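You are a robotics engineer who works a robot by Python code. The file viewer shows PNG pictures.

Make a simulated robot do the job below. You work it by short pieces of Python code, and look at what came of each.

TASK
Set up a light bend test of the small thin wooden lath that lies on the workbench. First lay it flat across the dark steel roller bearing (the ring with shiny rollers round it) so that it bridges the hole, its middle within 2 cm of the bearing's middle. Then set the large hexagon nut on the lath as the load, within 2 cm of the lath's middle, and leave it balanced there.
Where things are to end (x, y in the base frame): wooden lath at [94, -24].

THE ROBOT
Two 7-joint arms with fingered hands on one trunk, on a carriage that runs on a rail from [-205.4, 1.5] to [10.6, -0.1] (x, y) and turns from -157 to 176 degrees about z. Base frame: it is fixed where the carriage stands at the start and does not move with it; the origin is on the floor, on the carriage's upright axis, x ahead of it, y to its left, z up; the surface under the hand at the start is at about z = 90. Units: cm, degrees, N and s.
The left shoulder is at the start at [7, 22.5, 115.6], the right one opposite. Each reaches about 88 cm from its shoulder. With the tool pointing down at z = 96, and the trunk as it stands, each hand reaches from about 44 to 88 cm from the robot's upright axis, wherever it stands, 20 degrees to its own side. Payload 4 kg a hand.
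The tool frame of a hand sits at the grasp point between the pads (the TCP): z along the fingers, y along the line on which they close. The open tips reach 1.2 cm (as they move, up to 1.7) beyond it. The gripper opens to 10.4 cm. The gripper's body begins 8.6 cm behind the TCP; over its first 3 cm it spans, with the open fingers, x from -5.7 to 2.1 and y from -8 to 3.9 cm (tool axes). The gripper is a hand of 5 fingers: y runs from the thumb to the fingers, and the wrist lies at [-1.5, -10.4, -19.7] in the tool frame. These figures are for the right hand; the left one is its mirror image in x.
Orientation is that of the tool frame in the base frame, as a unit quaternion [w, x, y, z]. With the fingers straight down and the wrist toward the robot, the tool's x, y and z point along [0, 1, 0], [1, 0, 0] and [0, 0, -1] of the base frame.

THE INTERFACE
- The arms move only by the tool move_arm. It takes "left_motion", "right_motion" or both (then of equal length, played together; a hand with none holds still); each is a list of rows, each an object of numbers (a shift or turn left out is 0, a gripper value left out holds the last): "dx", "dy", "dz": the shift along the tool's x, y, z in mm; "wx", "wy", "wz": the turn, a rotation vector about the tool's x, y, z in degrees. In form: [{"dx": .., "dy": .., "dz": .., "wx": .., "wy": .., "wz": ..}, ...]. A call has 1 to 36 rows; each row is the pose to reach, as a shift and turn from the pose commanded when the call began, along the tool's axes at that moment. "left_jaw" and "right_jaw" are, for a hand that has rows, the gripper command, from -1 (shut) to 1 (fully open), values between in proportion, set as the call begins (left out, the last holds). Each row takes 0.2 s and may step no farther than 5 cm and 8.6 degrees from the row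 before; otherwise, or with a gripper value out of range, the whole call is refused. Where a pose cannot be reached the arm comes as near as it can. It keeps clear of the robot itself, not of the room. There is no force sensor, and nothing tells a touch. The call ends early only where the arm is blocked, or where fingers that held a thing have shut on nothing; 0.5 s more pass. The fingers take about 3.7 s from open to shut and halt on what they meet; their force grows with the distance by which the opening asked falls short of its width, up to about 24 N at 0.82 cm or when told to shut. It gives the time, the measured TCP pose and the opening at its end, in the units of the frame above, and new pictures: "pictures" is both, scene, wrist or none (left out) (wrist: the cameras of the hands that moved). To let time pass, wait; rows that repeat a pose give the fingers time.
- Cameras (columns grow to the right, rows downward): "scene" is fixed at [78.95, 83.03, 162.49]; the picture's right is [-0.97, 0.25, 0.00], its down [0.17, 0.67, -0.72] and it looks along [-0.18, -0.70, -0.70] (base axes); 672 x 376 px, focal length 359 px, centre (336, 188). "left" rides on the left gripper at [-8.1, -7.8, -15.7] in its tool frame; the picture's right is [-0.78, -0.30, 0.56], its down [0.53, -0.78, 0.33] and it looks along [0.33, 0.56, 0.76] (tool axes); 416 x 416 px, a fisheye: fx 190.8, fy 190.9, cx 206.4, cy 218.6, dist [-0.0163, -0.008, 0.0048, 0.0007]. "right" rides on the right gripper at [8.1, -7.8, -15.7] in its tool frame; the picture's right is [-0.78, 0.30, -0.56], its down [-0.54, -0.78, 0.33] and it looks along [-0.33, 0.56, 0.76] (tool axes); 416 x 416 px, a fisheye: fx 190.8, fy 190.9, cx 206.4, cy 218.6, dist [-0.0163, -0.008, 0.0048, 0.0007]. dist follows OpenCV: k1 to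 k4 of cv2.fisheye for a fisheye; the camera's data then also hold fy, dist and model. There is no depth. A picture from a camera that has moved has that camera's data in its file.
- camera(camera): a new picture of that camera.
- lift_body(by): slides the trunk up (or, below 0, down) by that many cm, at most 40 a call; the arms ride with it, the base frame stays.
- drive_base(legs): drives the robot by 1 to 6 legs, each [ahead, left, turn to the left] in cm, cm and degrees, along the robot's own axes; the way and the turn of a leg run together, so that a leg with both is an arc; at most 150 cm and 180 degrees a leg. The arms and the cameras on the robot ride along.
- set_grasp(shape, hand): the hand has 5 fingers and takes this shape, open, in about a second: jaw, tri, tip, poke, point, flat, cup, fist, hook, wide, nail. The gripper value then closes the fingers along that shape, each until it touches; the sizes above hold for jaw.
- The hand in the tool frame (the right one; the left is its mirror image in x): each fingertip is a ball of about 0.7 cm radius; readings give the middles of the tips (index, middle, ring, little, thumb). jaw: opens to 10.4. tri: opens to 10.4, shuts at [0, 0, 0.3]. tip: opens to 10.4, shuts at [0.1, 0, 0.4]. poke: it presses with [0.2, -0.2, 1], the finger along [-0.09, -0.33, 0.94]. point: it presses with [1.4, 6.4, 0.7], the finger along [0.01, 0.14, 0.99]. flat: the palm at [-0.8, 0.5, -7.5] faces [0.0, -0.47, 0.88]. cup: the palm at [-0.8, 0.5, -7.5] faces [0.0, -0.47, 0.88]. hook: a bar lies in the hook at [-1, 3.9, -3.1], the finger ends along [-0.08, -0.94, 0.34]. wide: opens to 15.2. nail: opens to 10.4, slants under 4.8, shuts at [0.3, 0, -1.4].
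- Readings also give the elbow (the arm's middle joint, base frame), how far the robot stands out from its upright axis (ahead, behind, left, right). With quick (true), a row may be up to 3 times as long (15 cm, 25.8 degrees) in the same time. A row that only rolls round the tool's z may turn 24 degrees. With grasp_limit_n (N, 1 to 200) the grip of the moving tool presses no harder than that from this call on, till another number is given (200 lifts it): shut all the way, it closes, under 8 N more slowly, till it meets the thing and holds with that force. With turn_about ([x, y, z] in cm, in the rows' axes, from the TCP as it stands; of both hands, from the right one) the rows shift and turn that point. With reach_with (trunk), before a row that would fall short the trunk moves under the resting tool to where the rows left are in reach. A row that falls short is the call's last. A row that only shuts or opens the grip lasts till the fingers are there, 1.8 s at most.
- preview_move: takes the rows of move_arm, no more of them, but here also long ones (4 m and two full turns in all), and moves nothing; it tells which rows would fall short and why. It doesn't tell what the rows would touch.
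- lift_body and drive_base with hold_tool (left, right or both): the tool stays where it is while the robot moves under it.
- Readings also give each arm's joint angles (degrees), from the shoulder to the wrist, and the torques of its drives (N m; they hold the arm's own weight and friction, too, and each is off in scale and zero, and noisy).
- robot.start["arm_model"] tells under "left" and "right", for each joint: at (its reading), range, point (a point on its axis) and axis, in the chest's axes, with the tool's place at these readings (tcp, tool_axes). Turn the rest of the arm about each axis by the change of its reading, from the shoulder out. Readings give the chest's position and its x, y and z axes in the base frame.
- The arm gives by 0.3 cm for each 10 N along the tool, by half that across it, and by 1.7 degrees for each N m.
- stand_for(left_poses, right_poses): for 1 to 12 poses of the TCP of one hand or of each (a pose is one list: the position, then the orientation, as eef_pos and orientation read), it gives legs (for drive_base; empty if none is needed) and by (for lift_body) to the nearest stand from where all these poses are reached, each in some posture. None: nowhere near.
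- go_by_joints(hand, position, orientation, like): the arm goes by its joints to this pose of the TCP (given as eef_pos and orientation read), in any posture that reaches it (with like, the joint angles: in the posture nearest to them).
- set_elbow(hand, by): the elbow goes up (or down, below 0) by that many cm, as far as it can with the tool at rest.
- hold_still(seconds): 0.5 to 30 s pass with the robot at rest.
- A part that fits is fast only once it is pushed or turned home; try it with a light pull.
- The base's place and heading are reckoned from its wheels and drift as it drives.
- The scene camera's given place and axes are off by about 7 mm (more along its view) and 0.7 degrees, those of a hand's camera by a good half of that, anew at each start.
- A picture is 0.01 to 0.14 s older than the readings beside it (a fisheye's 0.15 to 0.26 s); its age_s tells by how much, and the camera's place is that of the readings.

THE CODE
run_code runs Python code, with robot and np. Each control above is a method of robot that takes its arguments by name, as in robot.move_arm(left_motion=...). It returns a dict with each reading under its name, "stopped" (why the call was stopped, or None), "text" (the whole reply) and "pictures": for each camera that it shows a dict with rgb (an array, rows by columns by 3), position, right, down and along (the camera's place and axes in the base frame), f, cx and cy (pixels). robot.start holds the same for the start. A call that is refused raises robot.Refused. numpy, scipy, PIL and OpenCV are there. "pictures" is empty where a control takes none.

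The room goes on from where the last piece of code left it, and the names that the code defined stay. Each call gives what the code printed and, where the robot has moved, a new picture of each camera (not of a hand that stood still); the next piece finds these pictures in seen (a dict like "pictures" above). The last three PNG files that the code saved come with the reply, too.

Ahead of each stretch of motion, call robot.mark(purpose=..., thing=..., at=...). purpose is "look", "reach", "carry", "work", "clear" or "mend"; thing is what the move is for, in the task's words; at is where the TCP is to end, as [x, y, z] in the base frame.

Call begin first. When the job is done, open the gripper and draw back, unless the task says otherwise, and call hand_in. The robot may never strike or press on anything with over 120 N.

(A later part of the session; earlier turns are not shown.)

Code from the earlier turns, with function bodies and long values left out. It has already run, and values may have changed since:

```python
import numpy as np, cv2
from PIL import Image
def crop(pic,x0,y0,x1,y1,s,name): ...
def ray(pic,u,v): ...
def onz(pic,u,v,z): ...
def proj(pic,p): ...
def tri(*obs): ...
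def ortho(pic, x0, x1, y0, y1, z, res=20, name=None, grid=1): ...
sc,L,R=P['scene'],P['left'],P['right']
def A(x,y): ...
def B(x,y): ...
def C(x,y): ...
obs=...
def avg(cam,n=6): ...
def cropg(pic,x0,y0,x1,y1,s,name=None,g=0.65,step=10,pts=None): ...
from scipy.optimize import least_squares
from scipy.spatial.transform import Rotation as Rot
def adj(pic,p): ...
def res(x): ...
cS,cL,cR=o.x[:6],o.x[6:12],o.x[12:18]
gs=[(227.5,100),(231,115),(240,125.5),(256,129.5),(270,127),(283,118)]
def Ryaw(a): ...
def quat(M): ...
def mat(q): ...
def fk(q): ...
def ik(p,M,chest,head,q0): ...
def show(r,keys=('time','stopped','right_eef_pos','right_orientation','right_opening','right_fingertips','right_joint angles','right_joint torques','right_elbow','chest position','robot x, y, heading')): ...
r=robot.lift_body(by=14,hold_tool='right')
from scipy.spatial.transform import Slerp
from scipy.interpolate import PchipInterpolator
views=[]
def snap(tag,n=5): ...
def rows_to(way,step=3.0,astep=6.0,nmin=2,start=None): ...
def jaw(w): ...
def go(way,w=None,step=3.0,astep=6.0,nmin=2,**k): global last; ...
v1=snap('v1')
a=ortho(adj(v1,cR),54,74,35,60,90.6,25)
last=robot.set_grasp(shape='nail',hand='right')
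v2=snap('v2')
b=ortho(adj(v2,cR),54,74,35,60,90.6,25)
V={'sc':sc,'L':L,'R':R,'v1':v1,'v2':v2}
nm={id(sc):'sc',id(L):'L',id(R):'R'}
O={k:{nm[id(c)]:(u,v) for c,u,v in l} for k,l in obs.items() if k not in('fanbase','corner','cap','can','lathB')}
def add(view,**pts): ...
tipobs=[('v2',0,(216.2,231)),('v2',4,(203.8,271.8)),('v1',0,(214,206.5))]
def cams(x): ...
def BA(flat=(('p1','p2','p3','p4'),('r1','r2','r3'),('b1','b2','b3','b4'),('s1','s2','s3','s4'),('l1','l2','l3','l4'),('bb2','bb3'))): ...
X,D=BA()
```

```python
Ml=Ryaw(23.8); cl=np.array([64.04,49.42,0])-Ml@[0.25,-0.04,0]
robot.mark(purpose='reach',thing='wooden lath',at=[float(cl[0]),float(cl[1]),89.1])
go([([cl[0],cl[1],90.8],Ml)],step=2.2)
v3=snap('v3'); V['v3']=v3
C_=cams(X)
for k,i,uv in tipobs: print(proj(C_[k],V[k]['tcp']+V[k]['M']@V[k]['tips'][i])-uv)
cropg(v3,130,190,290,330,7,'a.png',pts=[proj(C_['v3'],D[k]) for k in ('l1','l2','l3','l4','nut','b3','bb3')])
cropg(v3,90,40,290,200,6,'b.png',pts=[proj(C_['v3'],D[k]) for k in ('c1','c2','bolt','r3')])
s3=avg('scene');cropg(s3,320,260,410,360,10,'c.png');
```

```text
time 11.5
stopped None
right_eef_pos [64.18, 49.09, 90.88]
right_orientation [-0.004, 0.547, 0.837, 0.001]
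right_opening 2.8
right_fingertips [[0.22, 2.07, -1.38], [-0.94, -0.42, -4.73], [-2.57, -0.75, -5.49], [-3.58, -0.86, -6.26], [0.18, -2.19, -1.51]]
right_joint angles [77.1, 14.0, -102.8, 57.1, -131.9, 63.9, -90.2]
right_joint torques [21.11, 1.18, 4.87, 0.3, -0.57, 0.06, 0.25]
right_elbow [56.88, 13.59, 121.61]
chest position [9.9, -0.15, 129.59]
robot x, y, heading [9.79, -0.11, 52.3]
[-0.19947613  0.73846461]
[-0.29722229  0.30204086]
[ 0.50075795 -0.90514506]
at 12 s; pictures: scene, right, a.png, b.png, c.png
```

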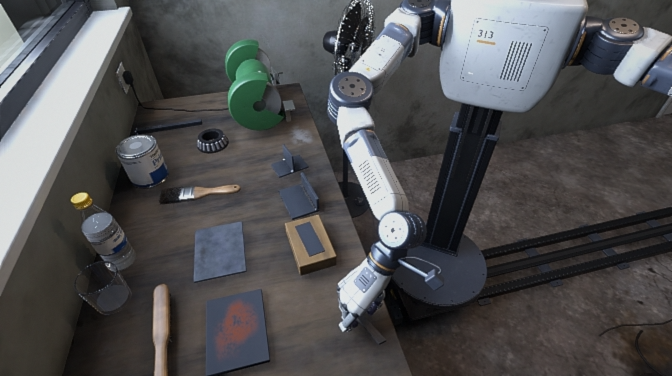

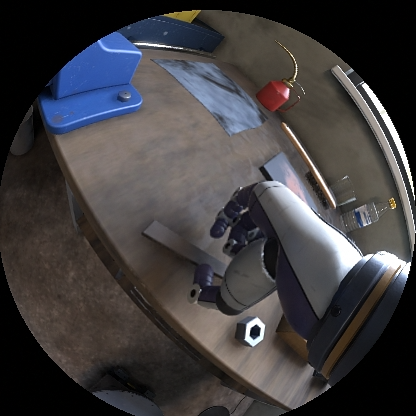

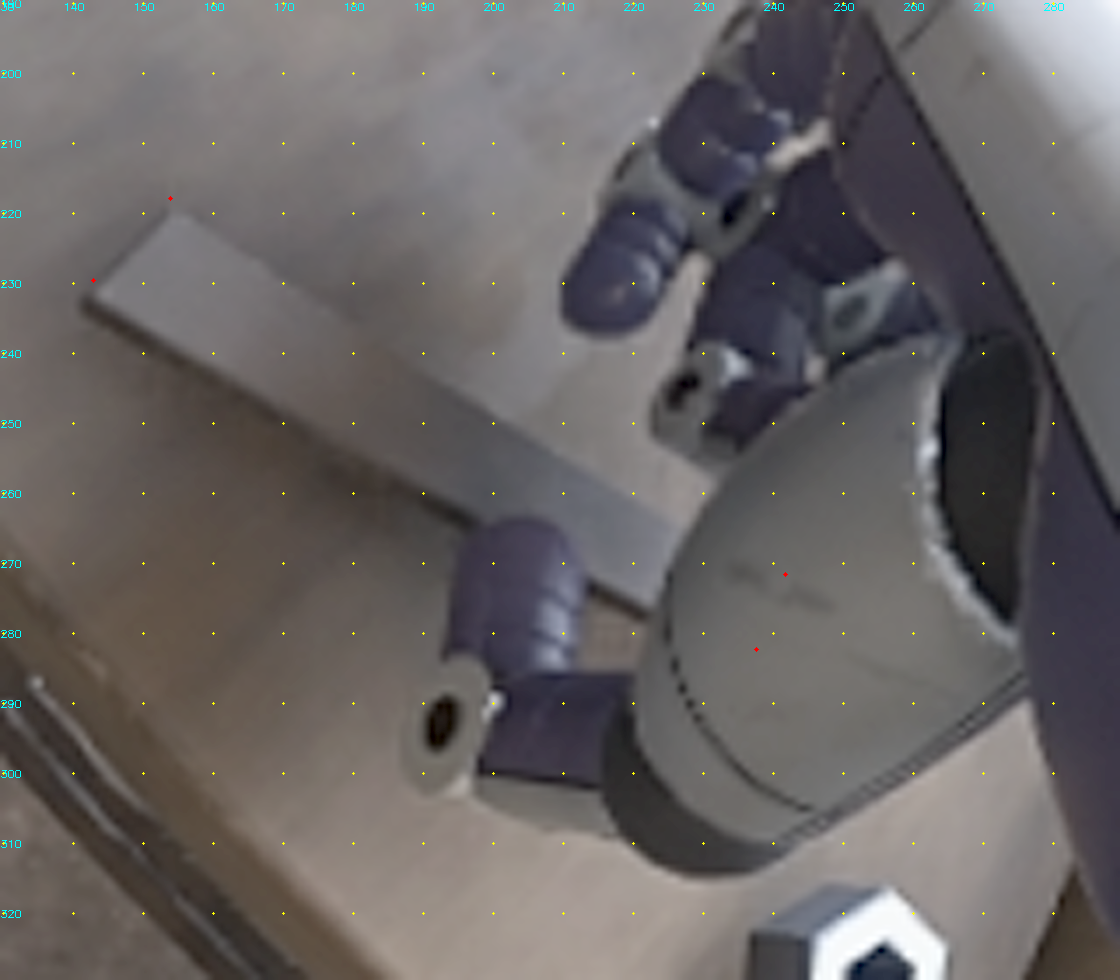

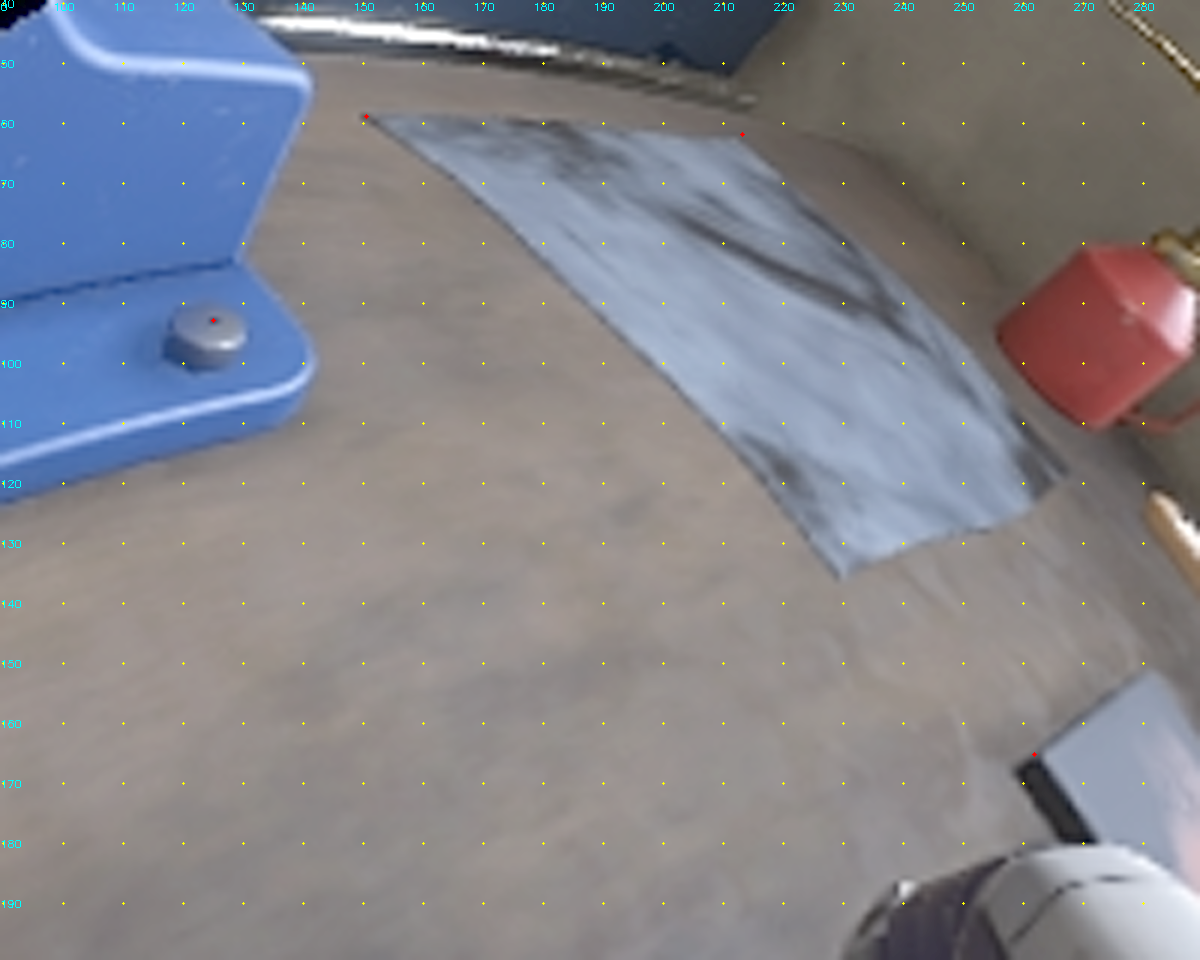

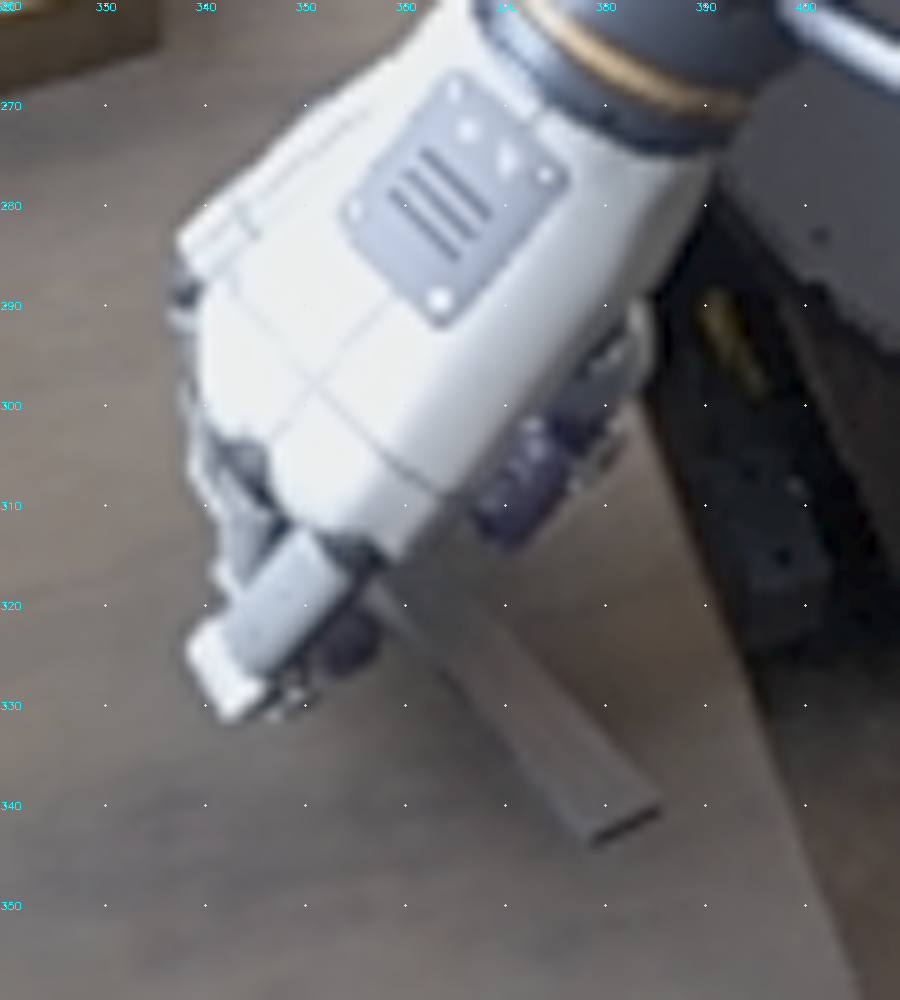

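```python
add('v3',l1=(142.2,231.7),l2=(154.2,219.3),c1=(150,58.6),c2=(213,62.7),r3=(262.3,165.4),bolt=(124.8,93.3),c3=(229.8,135.9),c4=(267.6,117.8),rb3=(258.2,167.8),lb1=(140.5,233.7))
add('v2',c3=(201,164.6),c4=(244.6,137),rb3=(225.6,190.8))
V['s3']=s3
X,D=None,None
del V['s3']
X,D=BA(flat=(('p1','p2','p3','p4'),('r1','r2','r3'),('b1','b2','b3','b4'),('s1','s2','s3','s4'),('l1','l2','l3','l4'),('bb2','bb3','rb3')))
C_=cams(X); zl=D['l1'][2]
for uv in ((142.2,231.7),(170,248.3),(196,262.7),(222,276),(154.2,219.3),(202,250.5),(226,264.5)):
    p=onz(C_['v3'],*uv,zl); print(p.round(2),(v3['M'].T@(p-v3['tcp'])).round(2))
tp=v3['tcp']+v3['tips']@v3['M'].T; print(tp[[0,4]],proj(C_['sc'],tp[[0,4]]))
cropg(v3,220,300,300,360,12,'a.png',step=5)
ortho(C_['v3'],57,71,35,57,zl,45,'b.png');
```

```text
32.54199442652124 157
[[ 0.01 -0.45 -0.45  0.64  0.52  0.35]
 [ 0.23  0.41 -0.29 -0.2   0.23 -0.05]
 [ 0.11  0.02  0.88 -0.06 -0.12  0.03]] [-0.07 -0.14 -0.21]
nut [62.79 38.85 90.97] [0.13 0.13 0.23]
p1 [99.24 29.9  90.05] [0.23 0.21 0.25]
p2 [87.21 30.05 90.04] [0.19 0.18 0.25]
p3 [87.13 14.24 90.05] [0.2  0.21 0.25]
p4 [99.   14.2  90.05] [0.23 0.25 0.25]
brush [87.76  1.   90.88] [0.23 0.26 0.3 ]
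r1 [96.18 36.24 90.58] [0.22 0.2  0.23]
r2 [84.26 36.4  90.59] [0.18 0.18 0.23]
r3 [84.47 52.37 90.59] [0.19 0.12 0.22]
b1 [76.05 20.63 93.12] [0.16 0.17 0.21]
b2 [67.14 19.93 93.12] [0.14 0.17 0.21]
b3 [66.   33.77 93.12] [0.13 0.13 0.21]
b4 [75.01 34.57 93.12] [0.16 0.15 0.21]
s1 [73.68 22.61 93.5 ] [0.16 0.17 0.21]
s2 [69.85 22.03 93.5 ] [0.15 0.16 0.21]
s3 [68.18 31.94 93.5 ] [0.14 0.14 0.21]
s4 [72.12 32.49 93.5 ] [0.14 0.14 0.21]
t1 [74.54 -1.41 89.9 ] [0.2  0.24 0.32]
t2 [64.99 -3.74 90.29] [0.21 0.26 0.36]
bear [ 93.95 -24.39  93.06] [0.33 0.49 0.38]
t3 [71.34 -9.05 95.93] [0.23 0.29 0.34]
c1 [81.   83.48 90.  ] [0.44 0.43 0.38]
c2 [105.26  85.39  90.21] [0.93 0.59 0.48]
bolt [67.48 69.69 92.14] [0.24 0.23 0.31]
l1 [60.9  54.43 90.1 ] [0.14 0.1  0.23]
l2 [62.58 54.73 90.1 ] [0.14 0.09 0.23]
l3 [65.69 43.89 90.1 ] [0.16 0.13 0.23]
l4 [67.08 44.26 90.1 ] [0.16 0.18 0.23]
bb2 [67.04 20.2  89.5 ] [0.2  0.32 0.28]
bb3 [65.99 33.77 89.51] [0.14 0.19 0.28]
c3 [82.67 59.7  90.02] [0.67 0.19 0.49]
c4 [106.83  61.76  89.94] [1.31 0.28 0.57]
rb3 [84.61 52.39 89.51] [0.37 0.14 0.28]
[60.85 54.39 90.1 ] [ 6.19 -0.92  0.83]
[62.06 51.66 90.1 ] [ 3.2  -0.9   0.81]
[63.3  48.95 90.1 ] [ 0.22 -0.87  0.79]
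[64.71 45.89 90.1 ] [-3.15 -0.79  0.76]
[62.57 54.69 90.1 ] [5.77 0.78 0.83]
[64.72 49.39 90.1 ] [0.06 0.62 0.78]
[66.04 46.39 90.1 ] [-3.23  0.62  0.76]
[[65.99527701 50.1141546  92.25607293]
 [62.11044032 48.36652554 92.39726973]] [[356.13012629 321.2128429 ]
 [371.23193444 308.70730394]]
at 12 s; pictures: a.png, b.png
```

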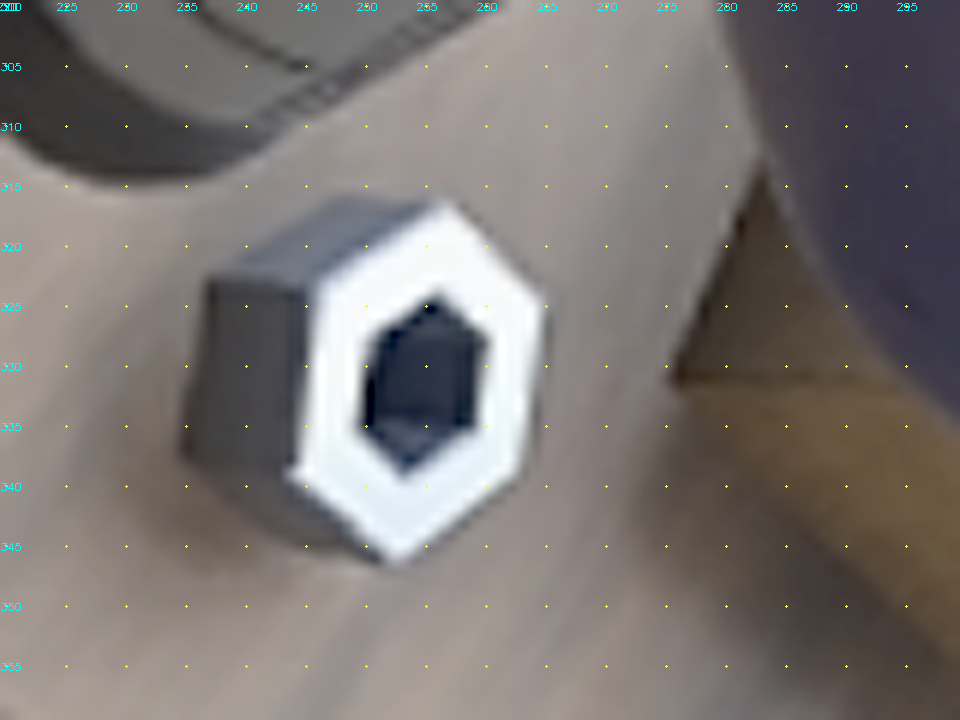

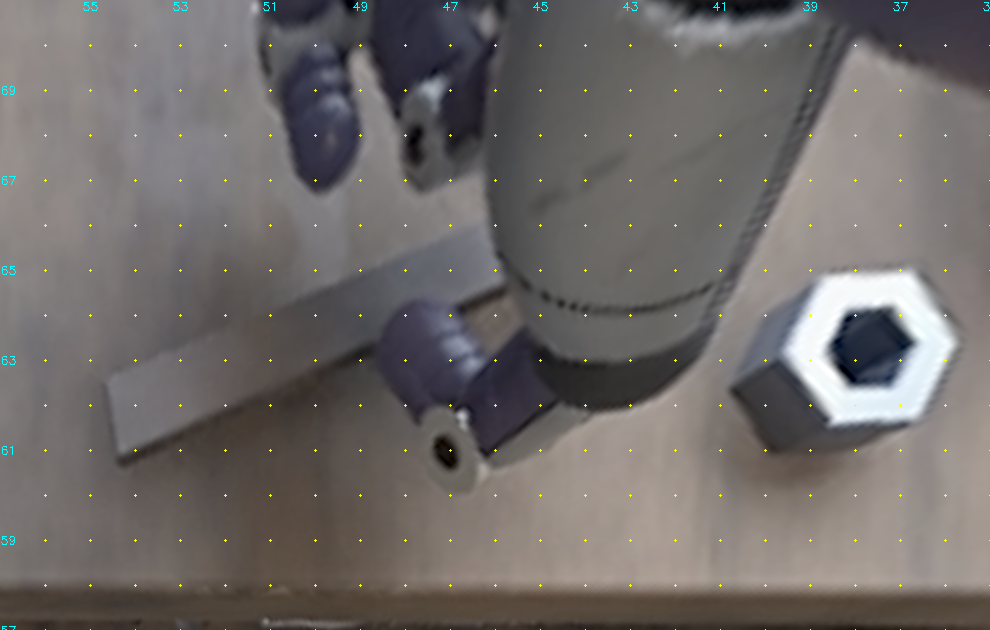

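```python
add('v3',nut=(254.7,331.6),bb3=(275.3,331.5))
def rel(dzs,dx=0,dy=0,w=None,**k):
    global last
    if w is not None: k['right_jaw']=jaw(w)
    n=len(dzs)
    last=robot.move_arm(right_motion=[dict(dx=dx*(i+1)/n,dy=dy*(i+1)/n,dz=float(z)) for i,z in enumerate(dzs)],**k); show(last)
rel([7,13,17,20],dy=-0.5)
```

```text
time 12.6
stopped None
right_eef_pos [64.07, 49.22, 89.21]
right_orientation [-0.002, 0.548, 0.836, 0.002]
right_opening 2.82
right_fingertips [[0.22, 2.07, -1.38], [-0.94, -0.42, -4.73], [-2.57, -0.75, -5.49], [-3.58, -0.86, -6.26], [0.18, -2.19, -1.51]]
right_joint angles [75.5, 12.9, -103.3, 54.5, -132.8, 62.0, -89.9]
right_joint torques [17.44, 0.78, 3.48, 0.28, -0.06, 0.07, 0.14]
right_elbow [56.45, 13.74, 120.72]
chest position [9.93, -0.1, 129.56]
robot x, y, heading [9.79, -0.12, 52.3]
at 13 s; pictures: scene, right
```

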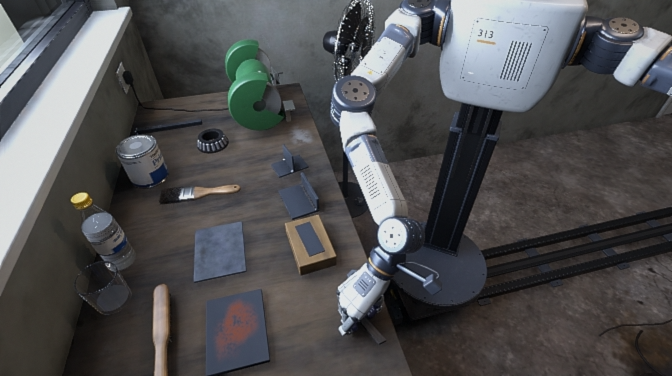

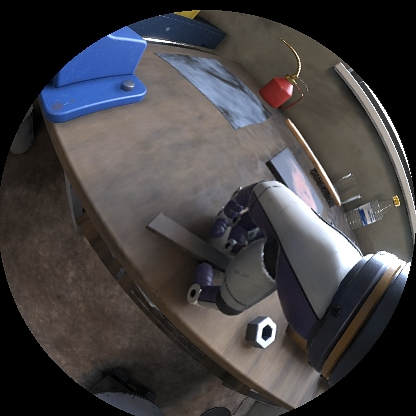

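```python
v4=snap('v4'); V['v4']=v4
rel([0],w=0,grasp_limit_n=5)
v5=snap('v5')
Image.fromarray(np.hstack([cropg(v,140,195,250,310,6) for v in (v4,v5)])).save('a.png')
```

```text
time 14.3
stopped None
right_eef_pos [64.38, 49.12, 89.3]
right_orientation [-0.002, 0.548, 0.836, 0.005]
right_opening 1.26
right_fingertips [[0.43, 1.2, -1.37], [-0.88, -0.38, -5.22], [-2.41, -0.67, -6.02], [-3.56, -0.83, -6.7], [0.3, -1.38, -1.46]]
right_joint angles [75.5, 12.9, -103.3, 54.5, -132.9, 62.0, -89.8]
right_joint torques [17.23, -0.05, 3.92, 1.09, 0.21, -0.01, 0.16]
right_elbow [56.45, 13.74, 120.72]
chest position [9.97, -0.08, 129.55]
robot x, y, heading [9.79, -0.12, 52.3]
at 14 s; pictures: scene, right, a.png
```

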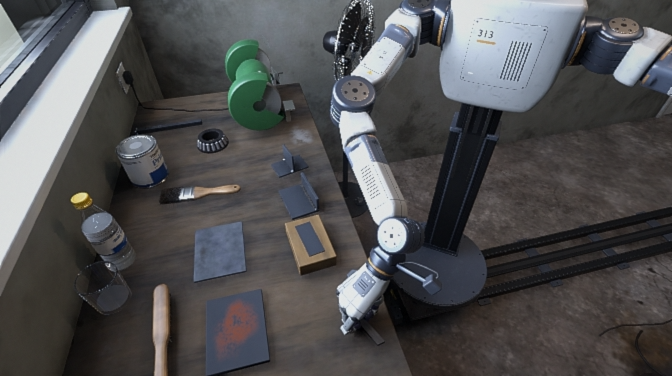

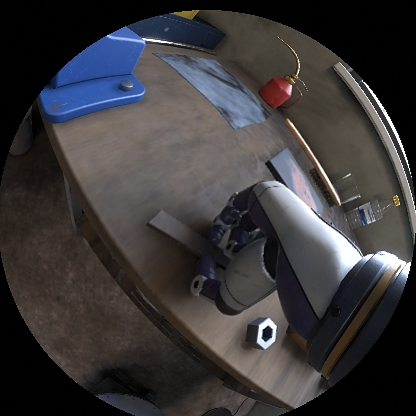

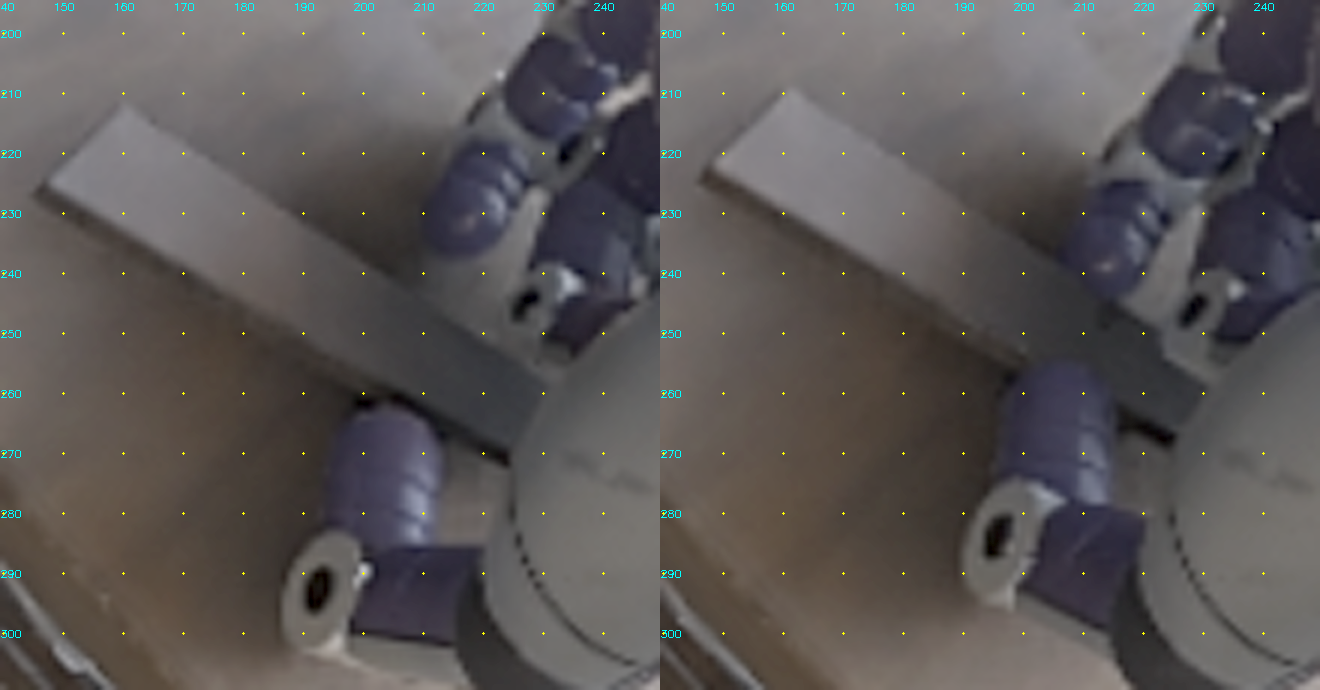

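```python
robot.mark(purpose='carry',thing='wooden lath',at=[94,-24,92.6])
rel([-8,-16,-24,-32,-40])
v6=snap('v6')
Image.fromarray(np.hstack([cropg(v,140,195,250,310,6) for v in (v5,v6)])).save('a.png')
s=avg('scene');cropg(s,320,260,410,360,10,'c.png');
```

```text
time 15.8
stopped None
right_eef_pos [64.21, 49.13, 92.95]
right_orientation [-0.004, 0.548, 0.837, 0.002]
right_opening 1.13
right_fingertips [[0.41, 1.16, -1.34], [-0.89, -0.31, -5.68], [-2.5, -0.57, -6.26], [-3.54, -0.63, -6.89], [0.3, -1.38, -1.46]]
right_joint angles [79.0, 15.1, -102.4, 59.5, -130.9, 65.7, -90.6]
right_joint torques [21.26, 1.05, 5.38, -0.16, -0.46, 0.12, 0.17]
right_elbow [57.43, 13.19, 123.0]
chest position [9.96, -0.01, 129.69]
robot x, y, heading [9.79, -0.12, 52.3]
at 16 s; pictures: scene, right, a.png, c.png
```

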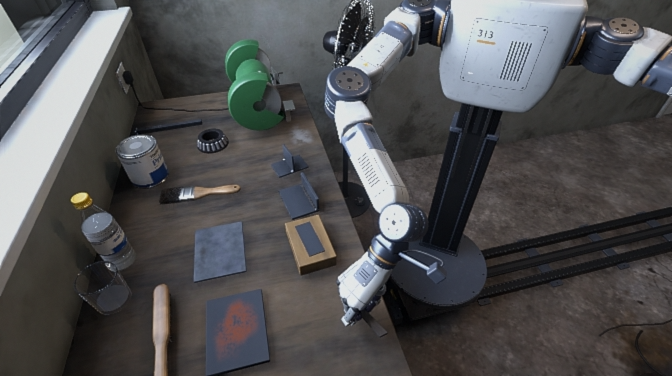

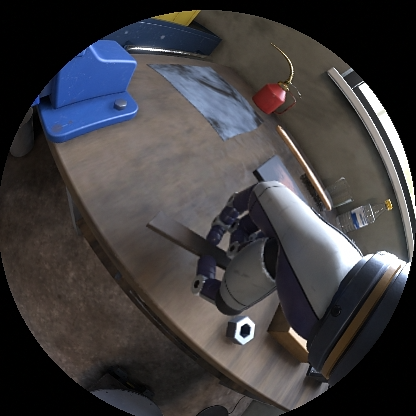

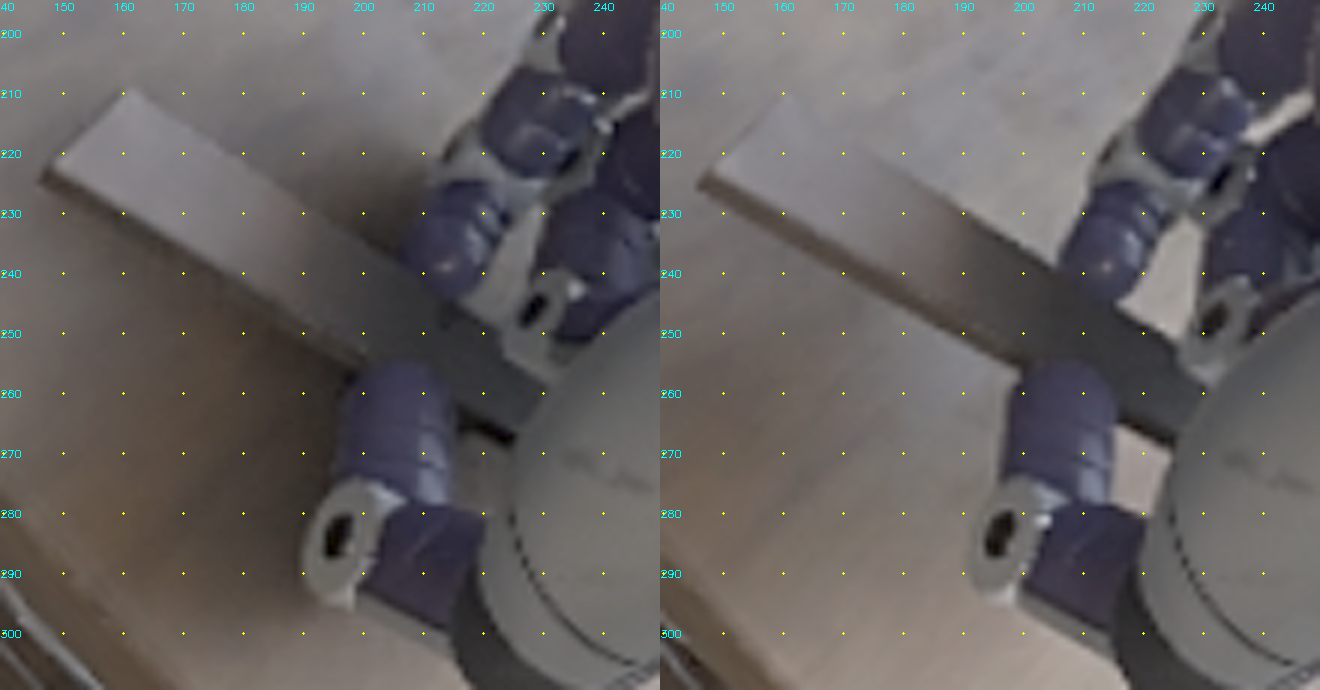

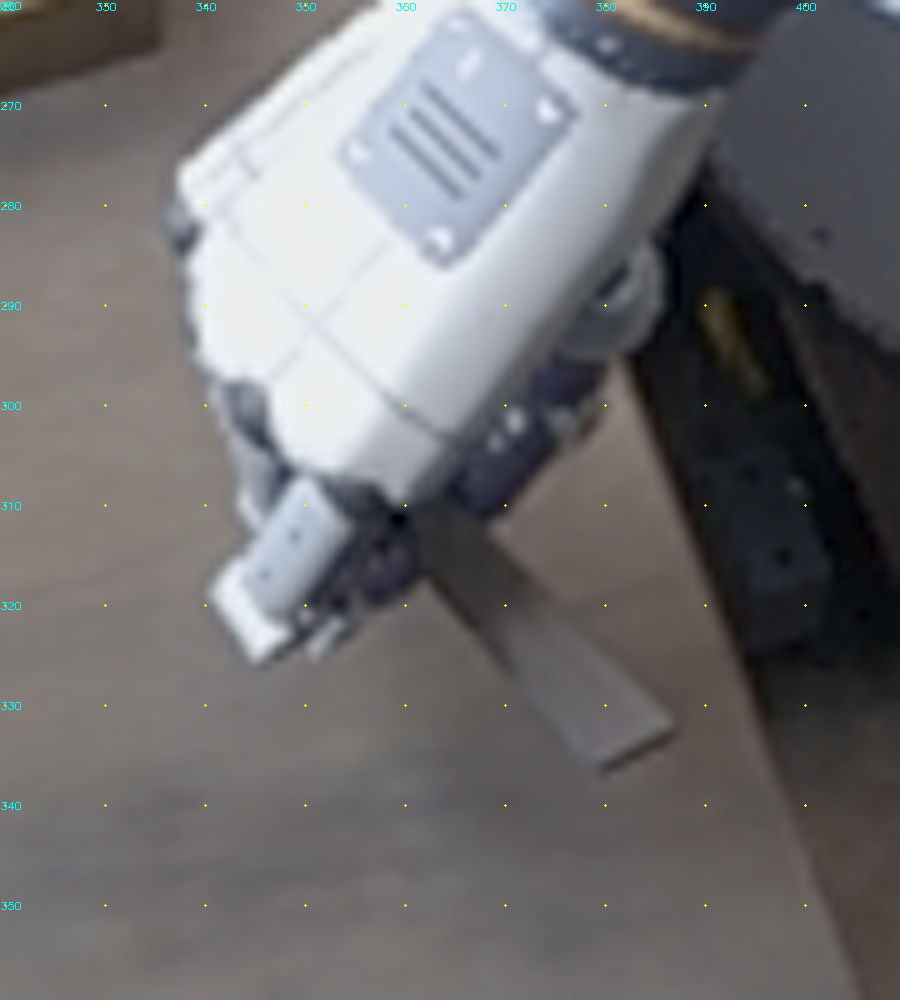

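```python
way=[([68,42,99],Ryaw(12)),([82,15,101.5],Ryaw(-38)),([93,-14,101],Ryaw(-84))]
q=np.array(last['right_joint angles']); ch=np.array(last['chest position'])
for p,M in way+[([94,-24.4,97],Ryaw(-86)),([94,-24.4,92.4],Ryaw(-86))]:
    q,e,pts=ik(p,M,ch,52.3,q); print(p,q.round(),round(e,2),pts[3].round(),pts[5].round())
rows=rows_to(way+[([94,-24.4,97],Ryaw(-86)),([94,-24.4,92.4],Ryaw(-86))],step=4,astep=7)
print(len(rows),robot.preview_move(right_motion=rows)['text'])
```

```text
[68, 42, 99] [  85.   28. -101.   76. -129.   78.  -82.] 0.0 [ 62.   8. 127.] [ 58.  38. 119.]
[82, 15, 101.5] [  87.   59. -100.   87. -123.   96.  -59.] 0.0 [ 66. -10. 128.] [ 73.  20. 121.]
[93, -14, 101] [  84.   76. -100.   60. -115.   95.  -58.] 0.0 [ 64. -20. 128.] [ 90.  -4. 121.]
[94, -24.4, 97] [  77.   80. -103.   51. -111.   83.  -65.] 0.0 [ 63. -23. 128.] [ 92. -14. 117.]
[94, -24.4, 92.4] [  70.   76. -104.   45. -105.   76.  -64.] 0.0 [ 64. -21. 126.] [ 92. -14. 112.]
28 every row is in reach
right fingertips at the last pose, as now bent (base frame): [[94.6, -25.5, 94.1], [93.2, -24.1, 98.4], [91.5, -23.9, 99.0], [90.4, -24.0, 99.6], [94.3, -22.9, 94.2]]
at 16 s; pictures: scene
```

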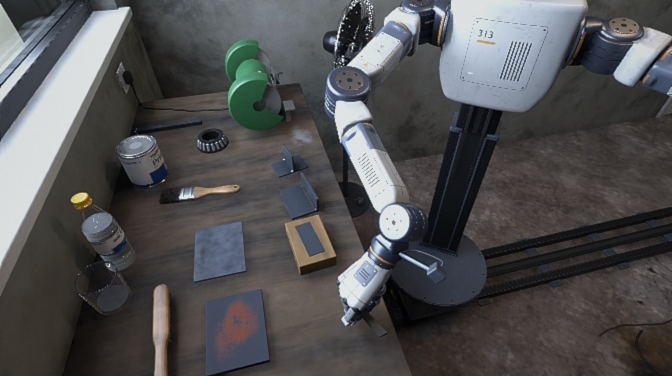

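```python
go(way,step=3.2,astep=5.5)
v7=snap('v7'); V['v7']=v7
C_=cams(X)
th=np.linspace(0,2*np.pi,13)
cropg(v7,130,150,330,320,6,'a.png',pts=[proj(C_['v7'],D['bear'])])
s=avg('scene');cropg(s,120,20,320,200,6,'c.png');
```

```text
time 21.7
stopped None
right_eef_pos [93.03, -13.92, 101.39]
right_orientation [0.0, 0.998, 0.055, 0.001]
right_opening 1.21
right_fingertips [[0.24, 1.14, -1.42], [-0.89, -0.31, -5.68], [-2.5, -0.51, -6.35], [-3.54, -0.63, -6.89], [0.3, -1.38, -1.46]]
right_joint angles [81.9, 75.8, -95.9, 59.9, -116.6, 96.2, -58.6]
right_joint torques [10.78, 3.61, 5.01, -0.41, -0.63, 0.38, 0.19]
right_elbow [63.71, -20.27, 128.11]
chest position [9.98, -0.02, 129.69]
robot x, y, heading [9.79, -0.11, 52.3]
at 22 s; pictures: scene, right, a.png, c.png
```

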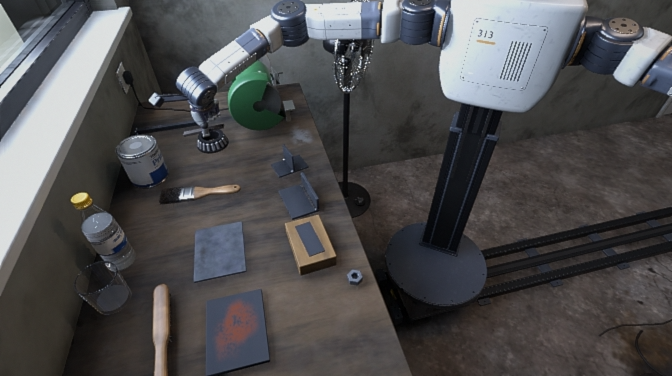

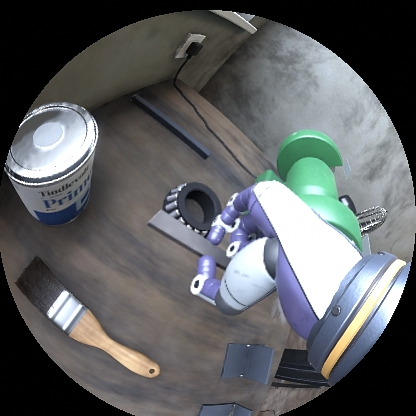

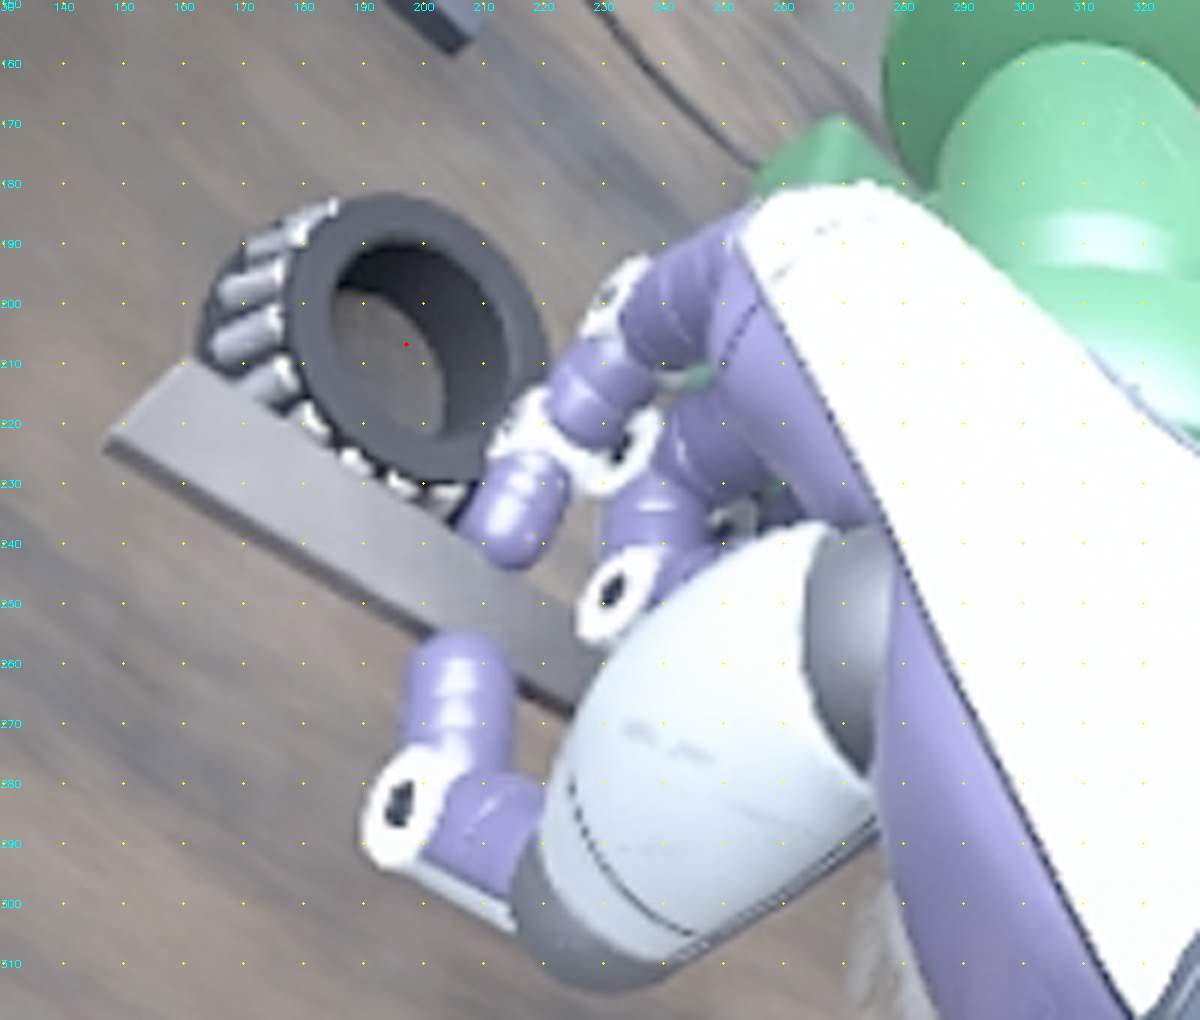

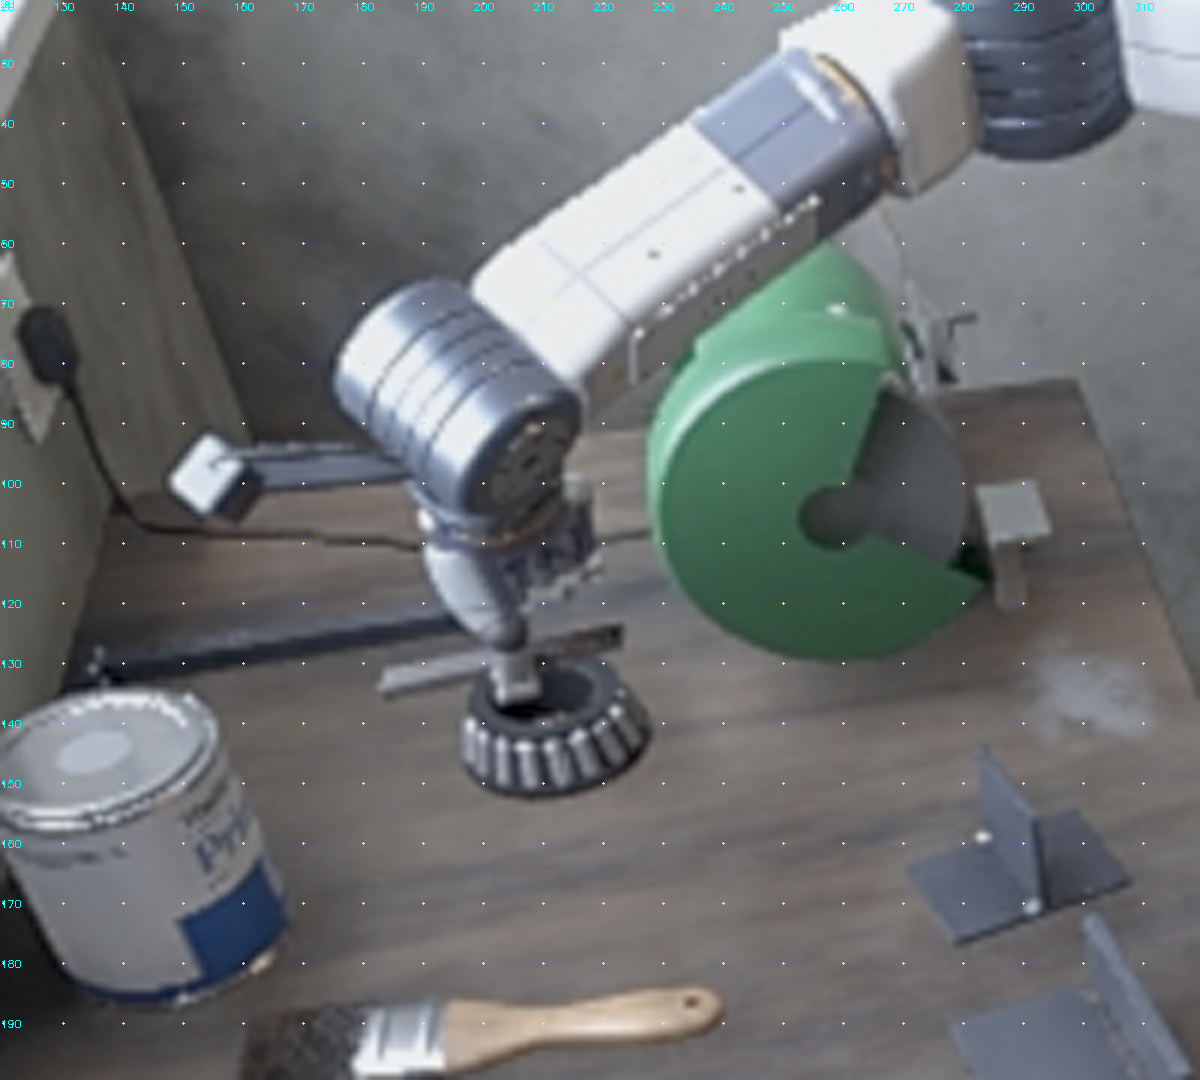

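```python
def P6(x,y): return (130+x/6-.5,150+y/6-.5)
top=[P6(*p) for p in [(331,300),(345,264),(390,241),(440,254),(485,294),(508,355),(500,405),(470,432),(430,438),(385,418),(350,378),(334,335)]]
bot=[P6(*p) for p in [(345,289),(380,296),(415,324),(438,365),(445,400),(440,430)]]
outr=[P6(*p) for p in [(284,300),(300,245),(340,205),(390,193),(450,209),(505,256),(540,320),(440,484),(380,464),(325,415),(295,360)]]
def circ(c,pts,z):
    Q=np.array([onz(c,*p,z)[:2] for p in pts]); o=least_squares(lambda x:np.linalg.norm(Q-x[:2],axis=1)-x[2],np.r_[Q.mean(0),2.5]); return o.x.round(2),np.abs(o.fun).max().round(2)
for z in (92.7,93,93.3): print(z,circ(C_['v7'],top,z),circ(C_['v7'],outr,z))
def f(x):
    c=C_['v7']; return np.r_[[np.linalg.norm(onz(c,*p,x[2])[:2]-x[:2])-x[3] for p in top],[np.linalg.norm(onz(c,*p,89.9)[:2]-x[:2])-x[3] for p in bot],[np.linalg.norm(onz(c,*p,x[2])[:2]-x[:2])-x[4] for p in outr]]
o=least_squares(f,[94,-24,93,2.5,3.8]); print(o.x.round(2),np.abs(o.fun).max())
add('v7',bear=tuple(proj(C_['v7'],o.x[:3]))); print(O['bear'])
cropg(v7,120,320,330,416,6,'a.png',pts=[proj(C_['v7'],D[k]) for k in ('brush','t1','t2','t3')])
# lath in the hand
def intool(v,c,uv,zt):
    oo,d=ray(c,*uv); o2=v['M'].T@(oo-v['tcp']); d2=v['M'].T@d; return (o2+d2*(zt-o2[2])/d2[2]).round(2)
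for uv in (P6(107,437),P6(188,359),P6(425,628),P6(605,655),P6(460,530)): print(intool(v7,C_['v7'],uv,-1.0))
for e in ([6.0,-.1,-1],[-5.4,-.1,-1]): print(proj(C_['sc'],v7['tcp']+v7['M']@e))
```

```text
92.7 (array([ 93.57, -25.27,   2.88]), np.float64(0.07)) (array([ 93.54, -25.46,   4.31]), np.float64(0.09))
93 (array([ 93.65, -25.02,   2.84]), np.float64(0.07)) (array([ 93.62, -25.21,   4.26]), np.float64(0.09))
93.3 (array([ 93.73, -24.77,   2.8 ]), np.float64(0.07)) (array([ 93.7 , -24.96,   4.2 ]), np.float64(0.09))
[ 93.71 -24.94  93.22   2.83   4.2 ] 0.16679397784263017
{'sc': (210.2, 135.3), 'L': (332, 70.7), 'v1': (295.5, 396.5), 'v7': (np.float64(200.30608442658965), np.float64(205.18169449254904))}
[ 6.3  -0.74 -1.  ]
[ 5.84  0.95 -1.  ]
[ 0.97 -0.69 -1.  ]
[-2.26  0.5  -1.  ]
[ 0.97  1.04 -1.  ]
[185.4052247  133.06073504]
[224.86899382 125.23377655]
at 22 s; pictures: a.png
```

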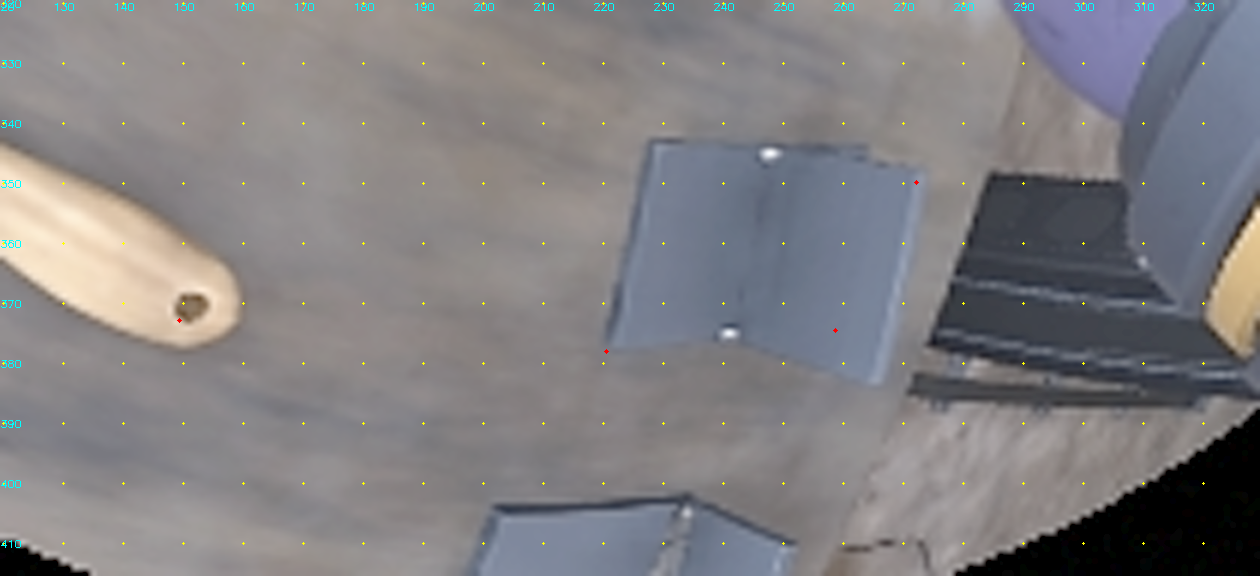

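```python
add('v7',brush=(151.2,370.5),t1=(221.3,378),t3=(273,347.8))
X,D=BA(flat=(('p1','p2','p3','p4'),('r1','r2','r3'),('b1','b2','b3','b4'),('s1','s2','s3','s4'),('l1','l2','l3','l4'),('bb2','bb3','rb3')))
C_=cams(X)
o=least_squares(f,[94,-24,93,2.5,3.8]); print(o.x.round(2),np.abs(o.fun).max())
for e in ([6.05,.1,-1],[-5.4,-.2,-1]): print(proj(C_['sc'],v7['tcp']+v7['M']@e))
def ony(c,uv,y):
    oo,d=ray(c,*uv); return (oo+d*(y-oo[1])/d[1]).round(1)
print('hand edge',ony(C_['sc'],(219.8,114),-14))
for uv in gs[:3]+[(228.5,108),(231,86),(240,77)]: print('guard',ony(C_['sc'],uv,-24.5),ony(C_['sc'],uv,-28))
```

```text
41.79673655265502 169
[[-0.01 -0.39 -0.62  0.69  0.57  0.4 ]
 [ 0.16  0.49 -0.33 -0.12  0.28  0.02]
 [ 0.12  0.02  0.84 -0.18 -0.12  0.11]] [-0.18 -0.17 -0.3 ]
nut [62.69 38.74 91.09] [0.11 0.11 0.21]
p1 [99.21 29.68 90.03] [0.18 0.18 0.2 ]
p2 [87.16 29.88 90.02] [0.15 0.15 0.2 ]
p3 [87.03 14.05 90.03] [0.15 0.15 0.2 ]
p4 [98.92 13.95 90.02] [0.18 0.19 0.2 ]
brush [87.64  0.68 90.8 ] [0.09 0.11 0.19]
r1 [96.16 36.04 90.56] [0.18 0.17 0.2 ]
r2 [84.22 36.24 90.56] [0.16 0.15 0.2 ]
r3 [84.47 52.28 90.56] [0.17 0.12 0.2 ]
b1 [75.95 20.48 93.11] [0.12 0.12 0.18]
b2 [67.04 19.81 93.11] [0.1  0.12 0.18]
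b3 [65.93 33.68 93.11] [0.11 0.1  0.18]
b4 [74.96 34.44 93.11] [0.14 0.12 0.18]
s1 [73.58 22.46 93.49] [0.12 0.13 0.18]
s2 [69.76 21.9  93.49] [0.11 0.12 0.18]
s3 [68.12 31.84 93.48] [0.11 0.1  0.18]
s4 [72.06 32.37 93.49] [0.11 0.11 0.18]
t1 [74.38 -1.48 89.94] [0.11 0.12 0.21]
t2 [64.79 -3.87 90.34] [0.14 0.19 0.32]
bear [ 93.71 -24.83  93.19] [0.13 0.21 0.26]
t3 [71.17 -9.33 95.85] [0.12 0.1  0.19]
c1 [80.92 83.3  90.06] [0.43 0.43 0.36]
c2 [105.18  85.21  90.22] [0.96 0.6  0.47]
bolt [67.42 69.59 92.22] [0.24 0.24 0.29]
l1 [60.86 54.4  90.1 ] [0.13 0.09 0.22]
l2 [62.55 54.7  90.1 ] [0.13 0.09 0.22]
l3 [65.63 43.8  90.1 ] [0.15 0.12 0.22]
l4 [67.02 44.17 90.1 ] [0.15 0.16 0.22]
bb2 [66.89 20.22 89.61] [0.17 0.3  0.24]
bb3 [65.86 33.69 89.61] [0.12 0.18 0.24]
c3 [82.6  59.62 90.04] [0.66 0.19 0.48]
c4 [106.77  61.63  89.92] [1.31 0.27 0.56]
rb3 [84.4  52.33 89.61] [0.32 0.13 0.24]
[ 93.67 -24.89  93.23   2.82   4.2 ] 0.16548260918542557
[184.66828438 133.47276101]
[224.41079051 126.08596294]
hand edge [ 88.  -14.  106.8]
guard [ 85.6 -24.5 105.3] [ 85.9 -28.  103.4]
guard [ 85.6 -24.5  99.8] [ 85.8 -28.   97.7]
guard [ 83.5 -24.5  95.4] [ 83.7 -28.   93.1]
guard [ 85.9 -24.5 102.4] [ 86.1 -28.  100.4]
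guard [ 83.7 -24.5 109.8] [ 83.8 -28.  108.1]
guard [ 80.5 -24.5 112.4] [ 80.5 -28.  110.7]
at 22 s; pictures: none, as the robot has not moved
```

```python
Mb=Ryaw(-86); cb=np.array([93.8,-24.8,0])-Mb@[0.33,0,0]
robot.mark(purpose='carry',thing='wooden lath',at=[float(cb[0]),float(cb[1]),92.6])
go([([93.5,-22.5,97.5],Mb),([cb[0],cb[1],93.9],Mb)],step=1.8)
v8=snap('v8'); V['v8']=v8; C_=cams(X)
bc=o.x.copy()
ring=lambda r,z: np.stack([bc[0]+r*np.cos(th),bc[1]+r*np.sin(th),0*th+z],1)
th=np.linspace(0,2*np.pi,25)
cropg(v8,130,180,290,320,7,'a.png',pts=np.r_[proj(C_['v8'],ring(bc[3],bc[2])),proj(C_['v8'],ring(bc[4],bc[2]))])
s=avg('scene');cropg(s,150,40,290,170,8,'c.png');
```

```text
time 24.2
stopped None
right_eef_pos [93.55, -24.77, 93.83]
right_orientation [0.001, 0.999, 0.034, -0.001]
right_opening 1.21
right_fingertips [[0.24, 1.14, -1.42], [-0.89, -0.31, -5.68], [-2.5, -0.51, -6.35], [-3.54, -0.63, -6.89], [0.3, -1.38, -1.46]]
right_joint angles [69.3, 78.6, -98.9, 49.1, -109.3, 79.4, -63.4]
right_joint torques [8.86, 8.43, 3.73, -1.99, -0.61, 0.5, 0.22]
right_elbow [62.76, -22.11, 126.11]
chest position [9.98, 0.01, 129.69]
robot x, y, heading [9.79, -0.12, 52.3]
at 24 s; pictures: scene, right, a.png, c.png
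```

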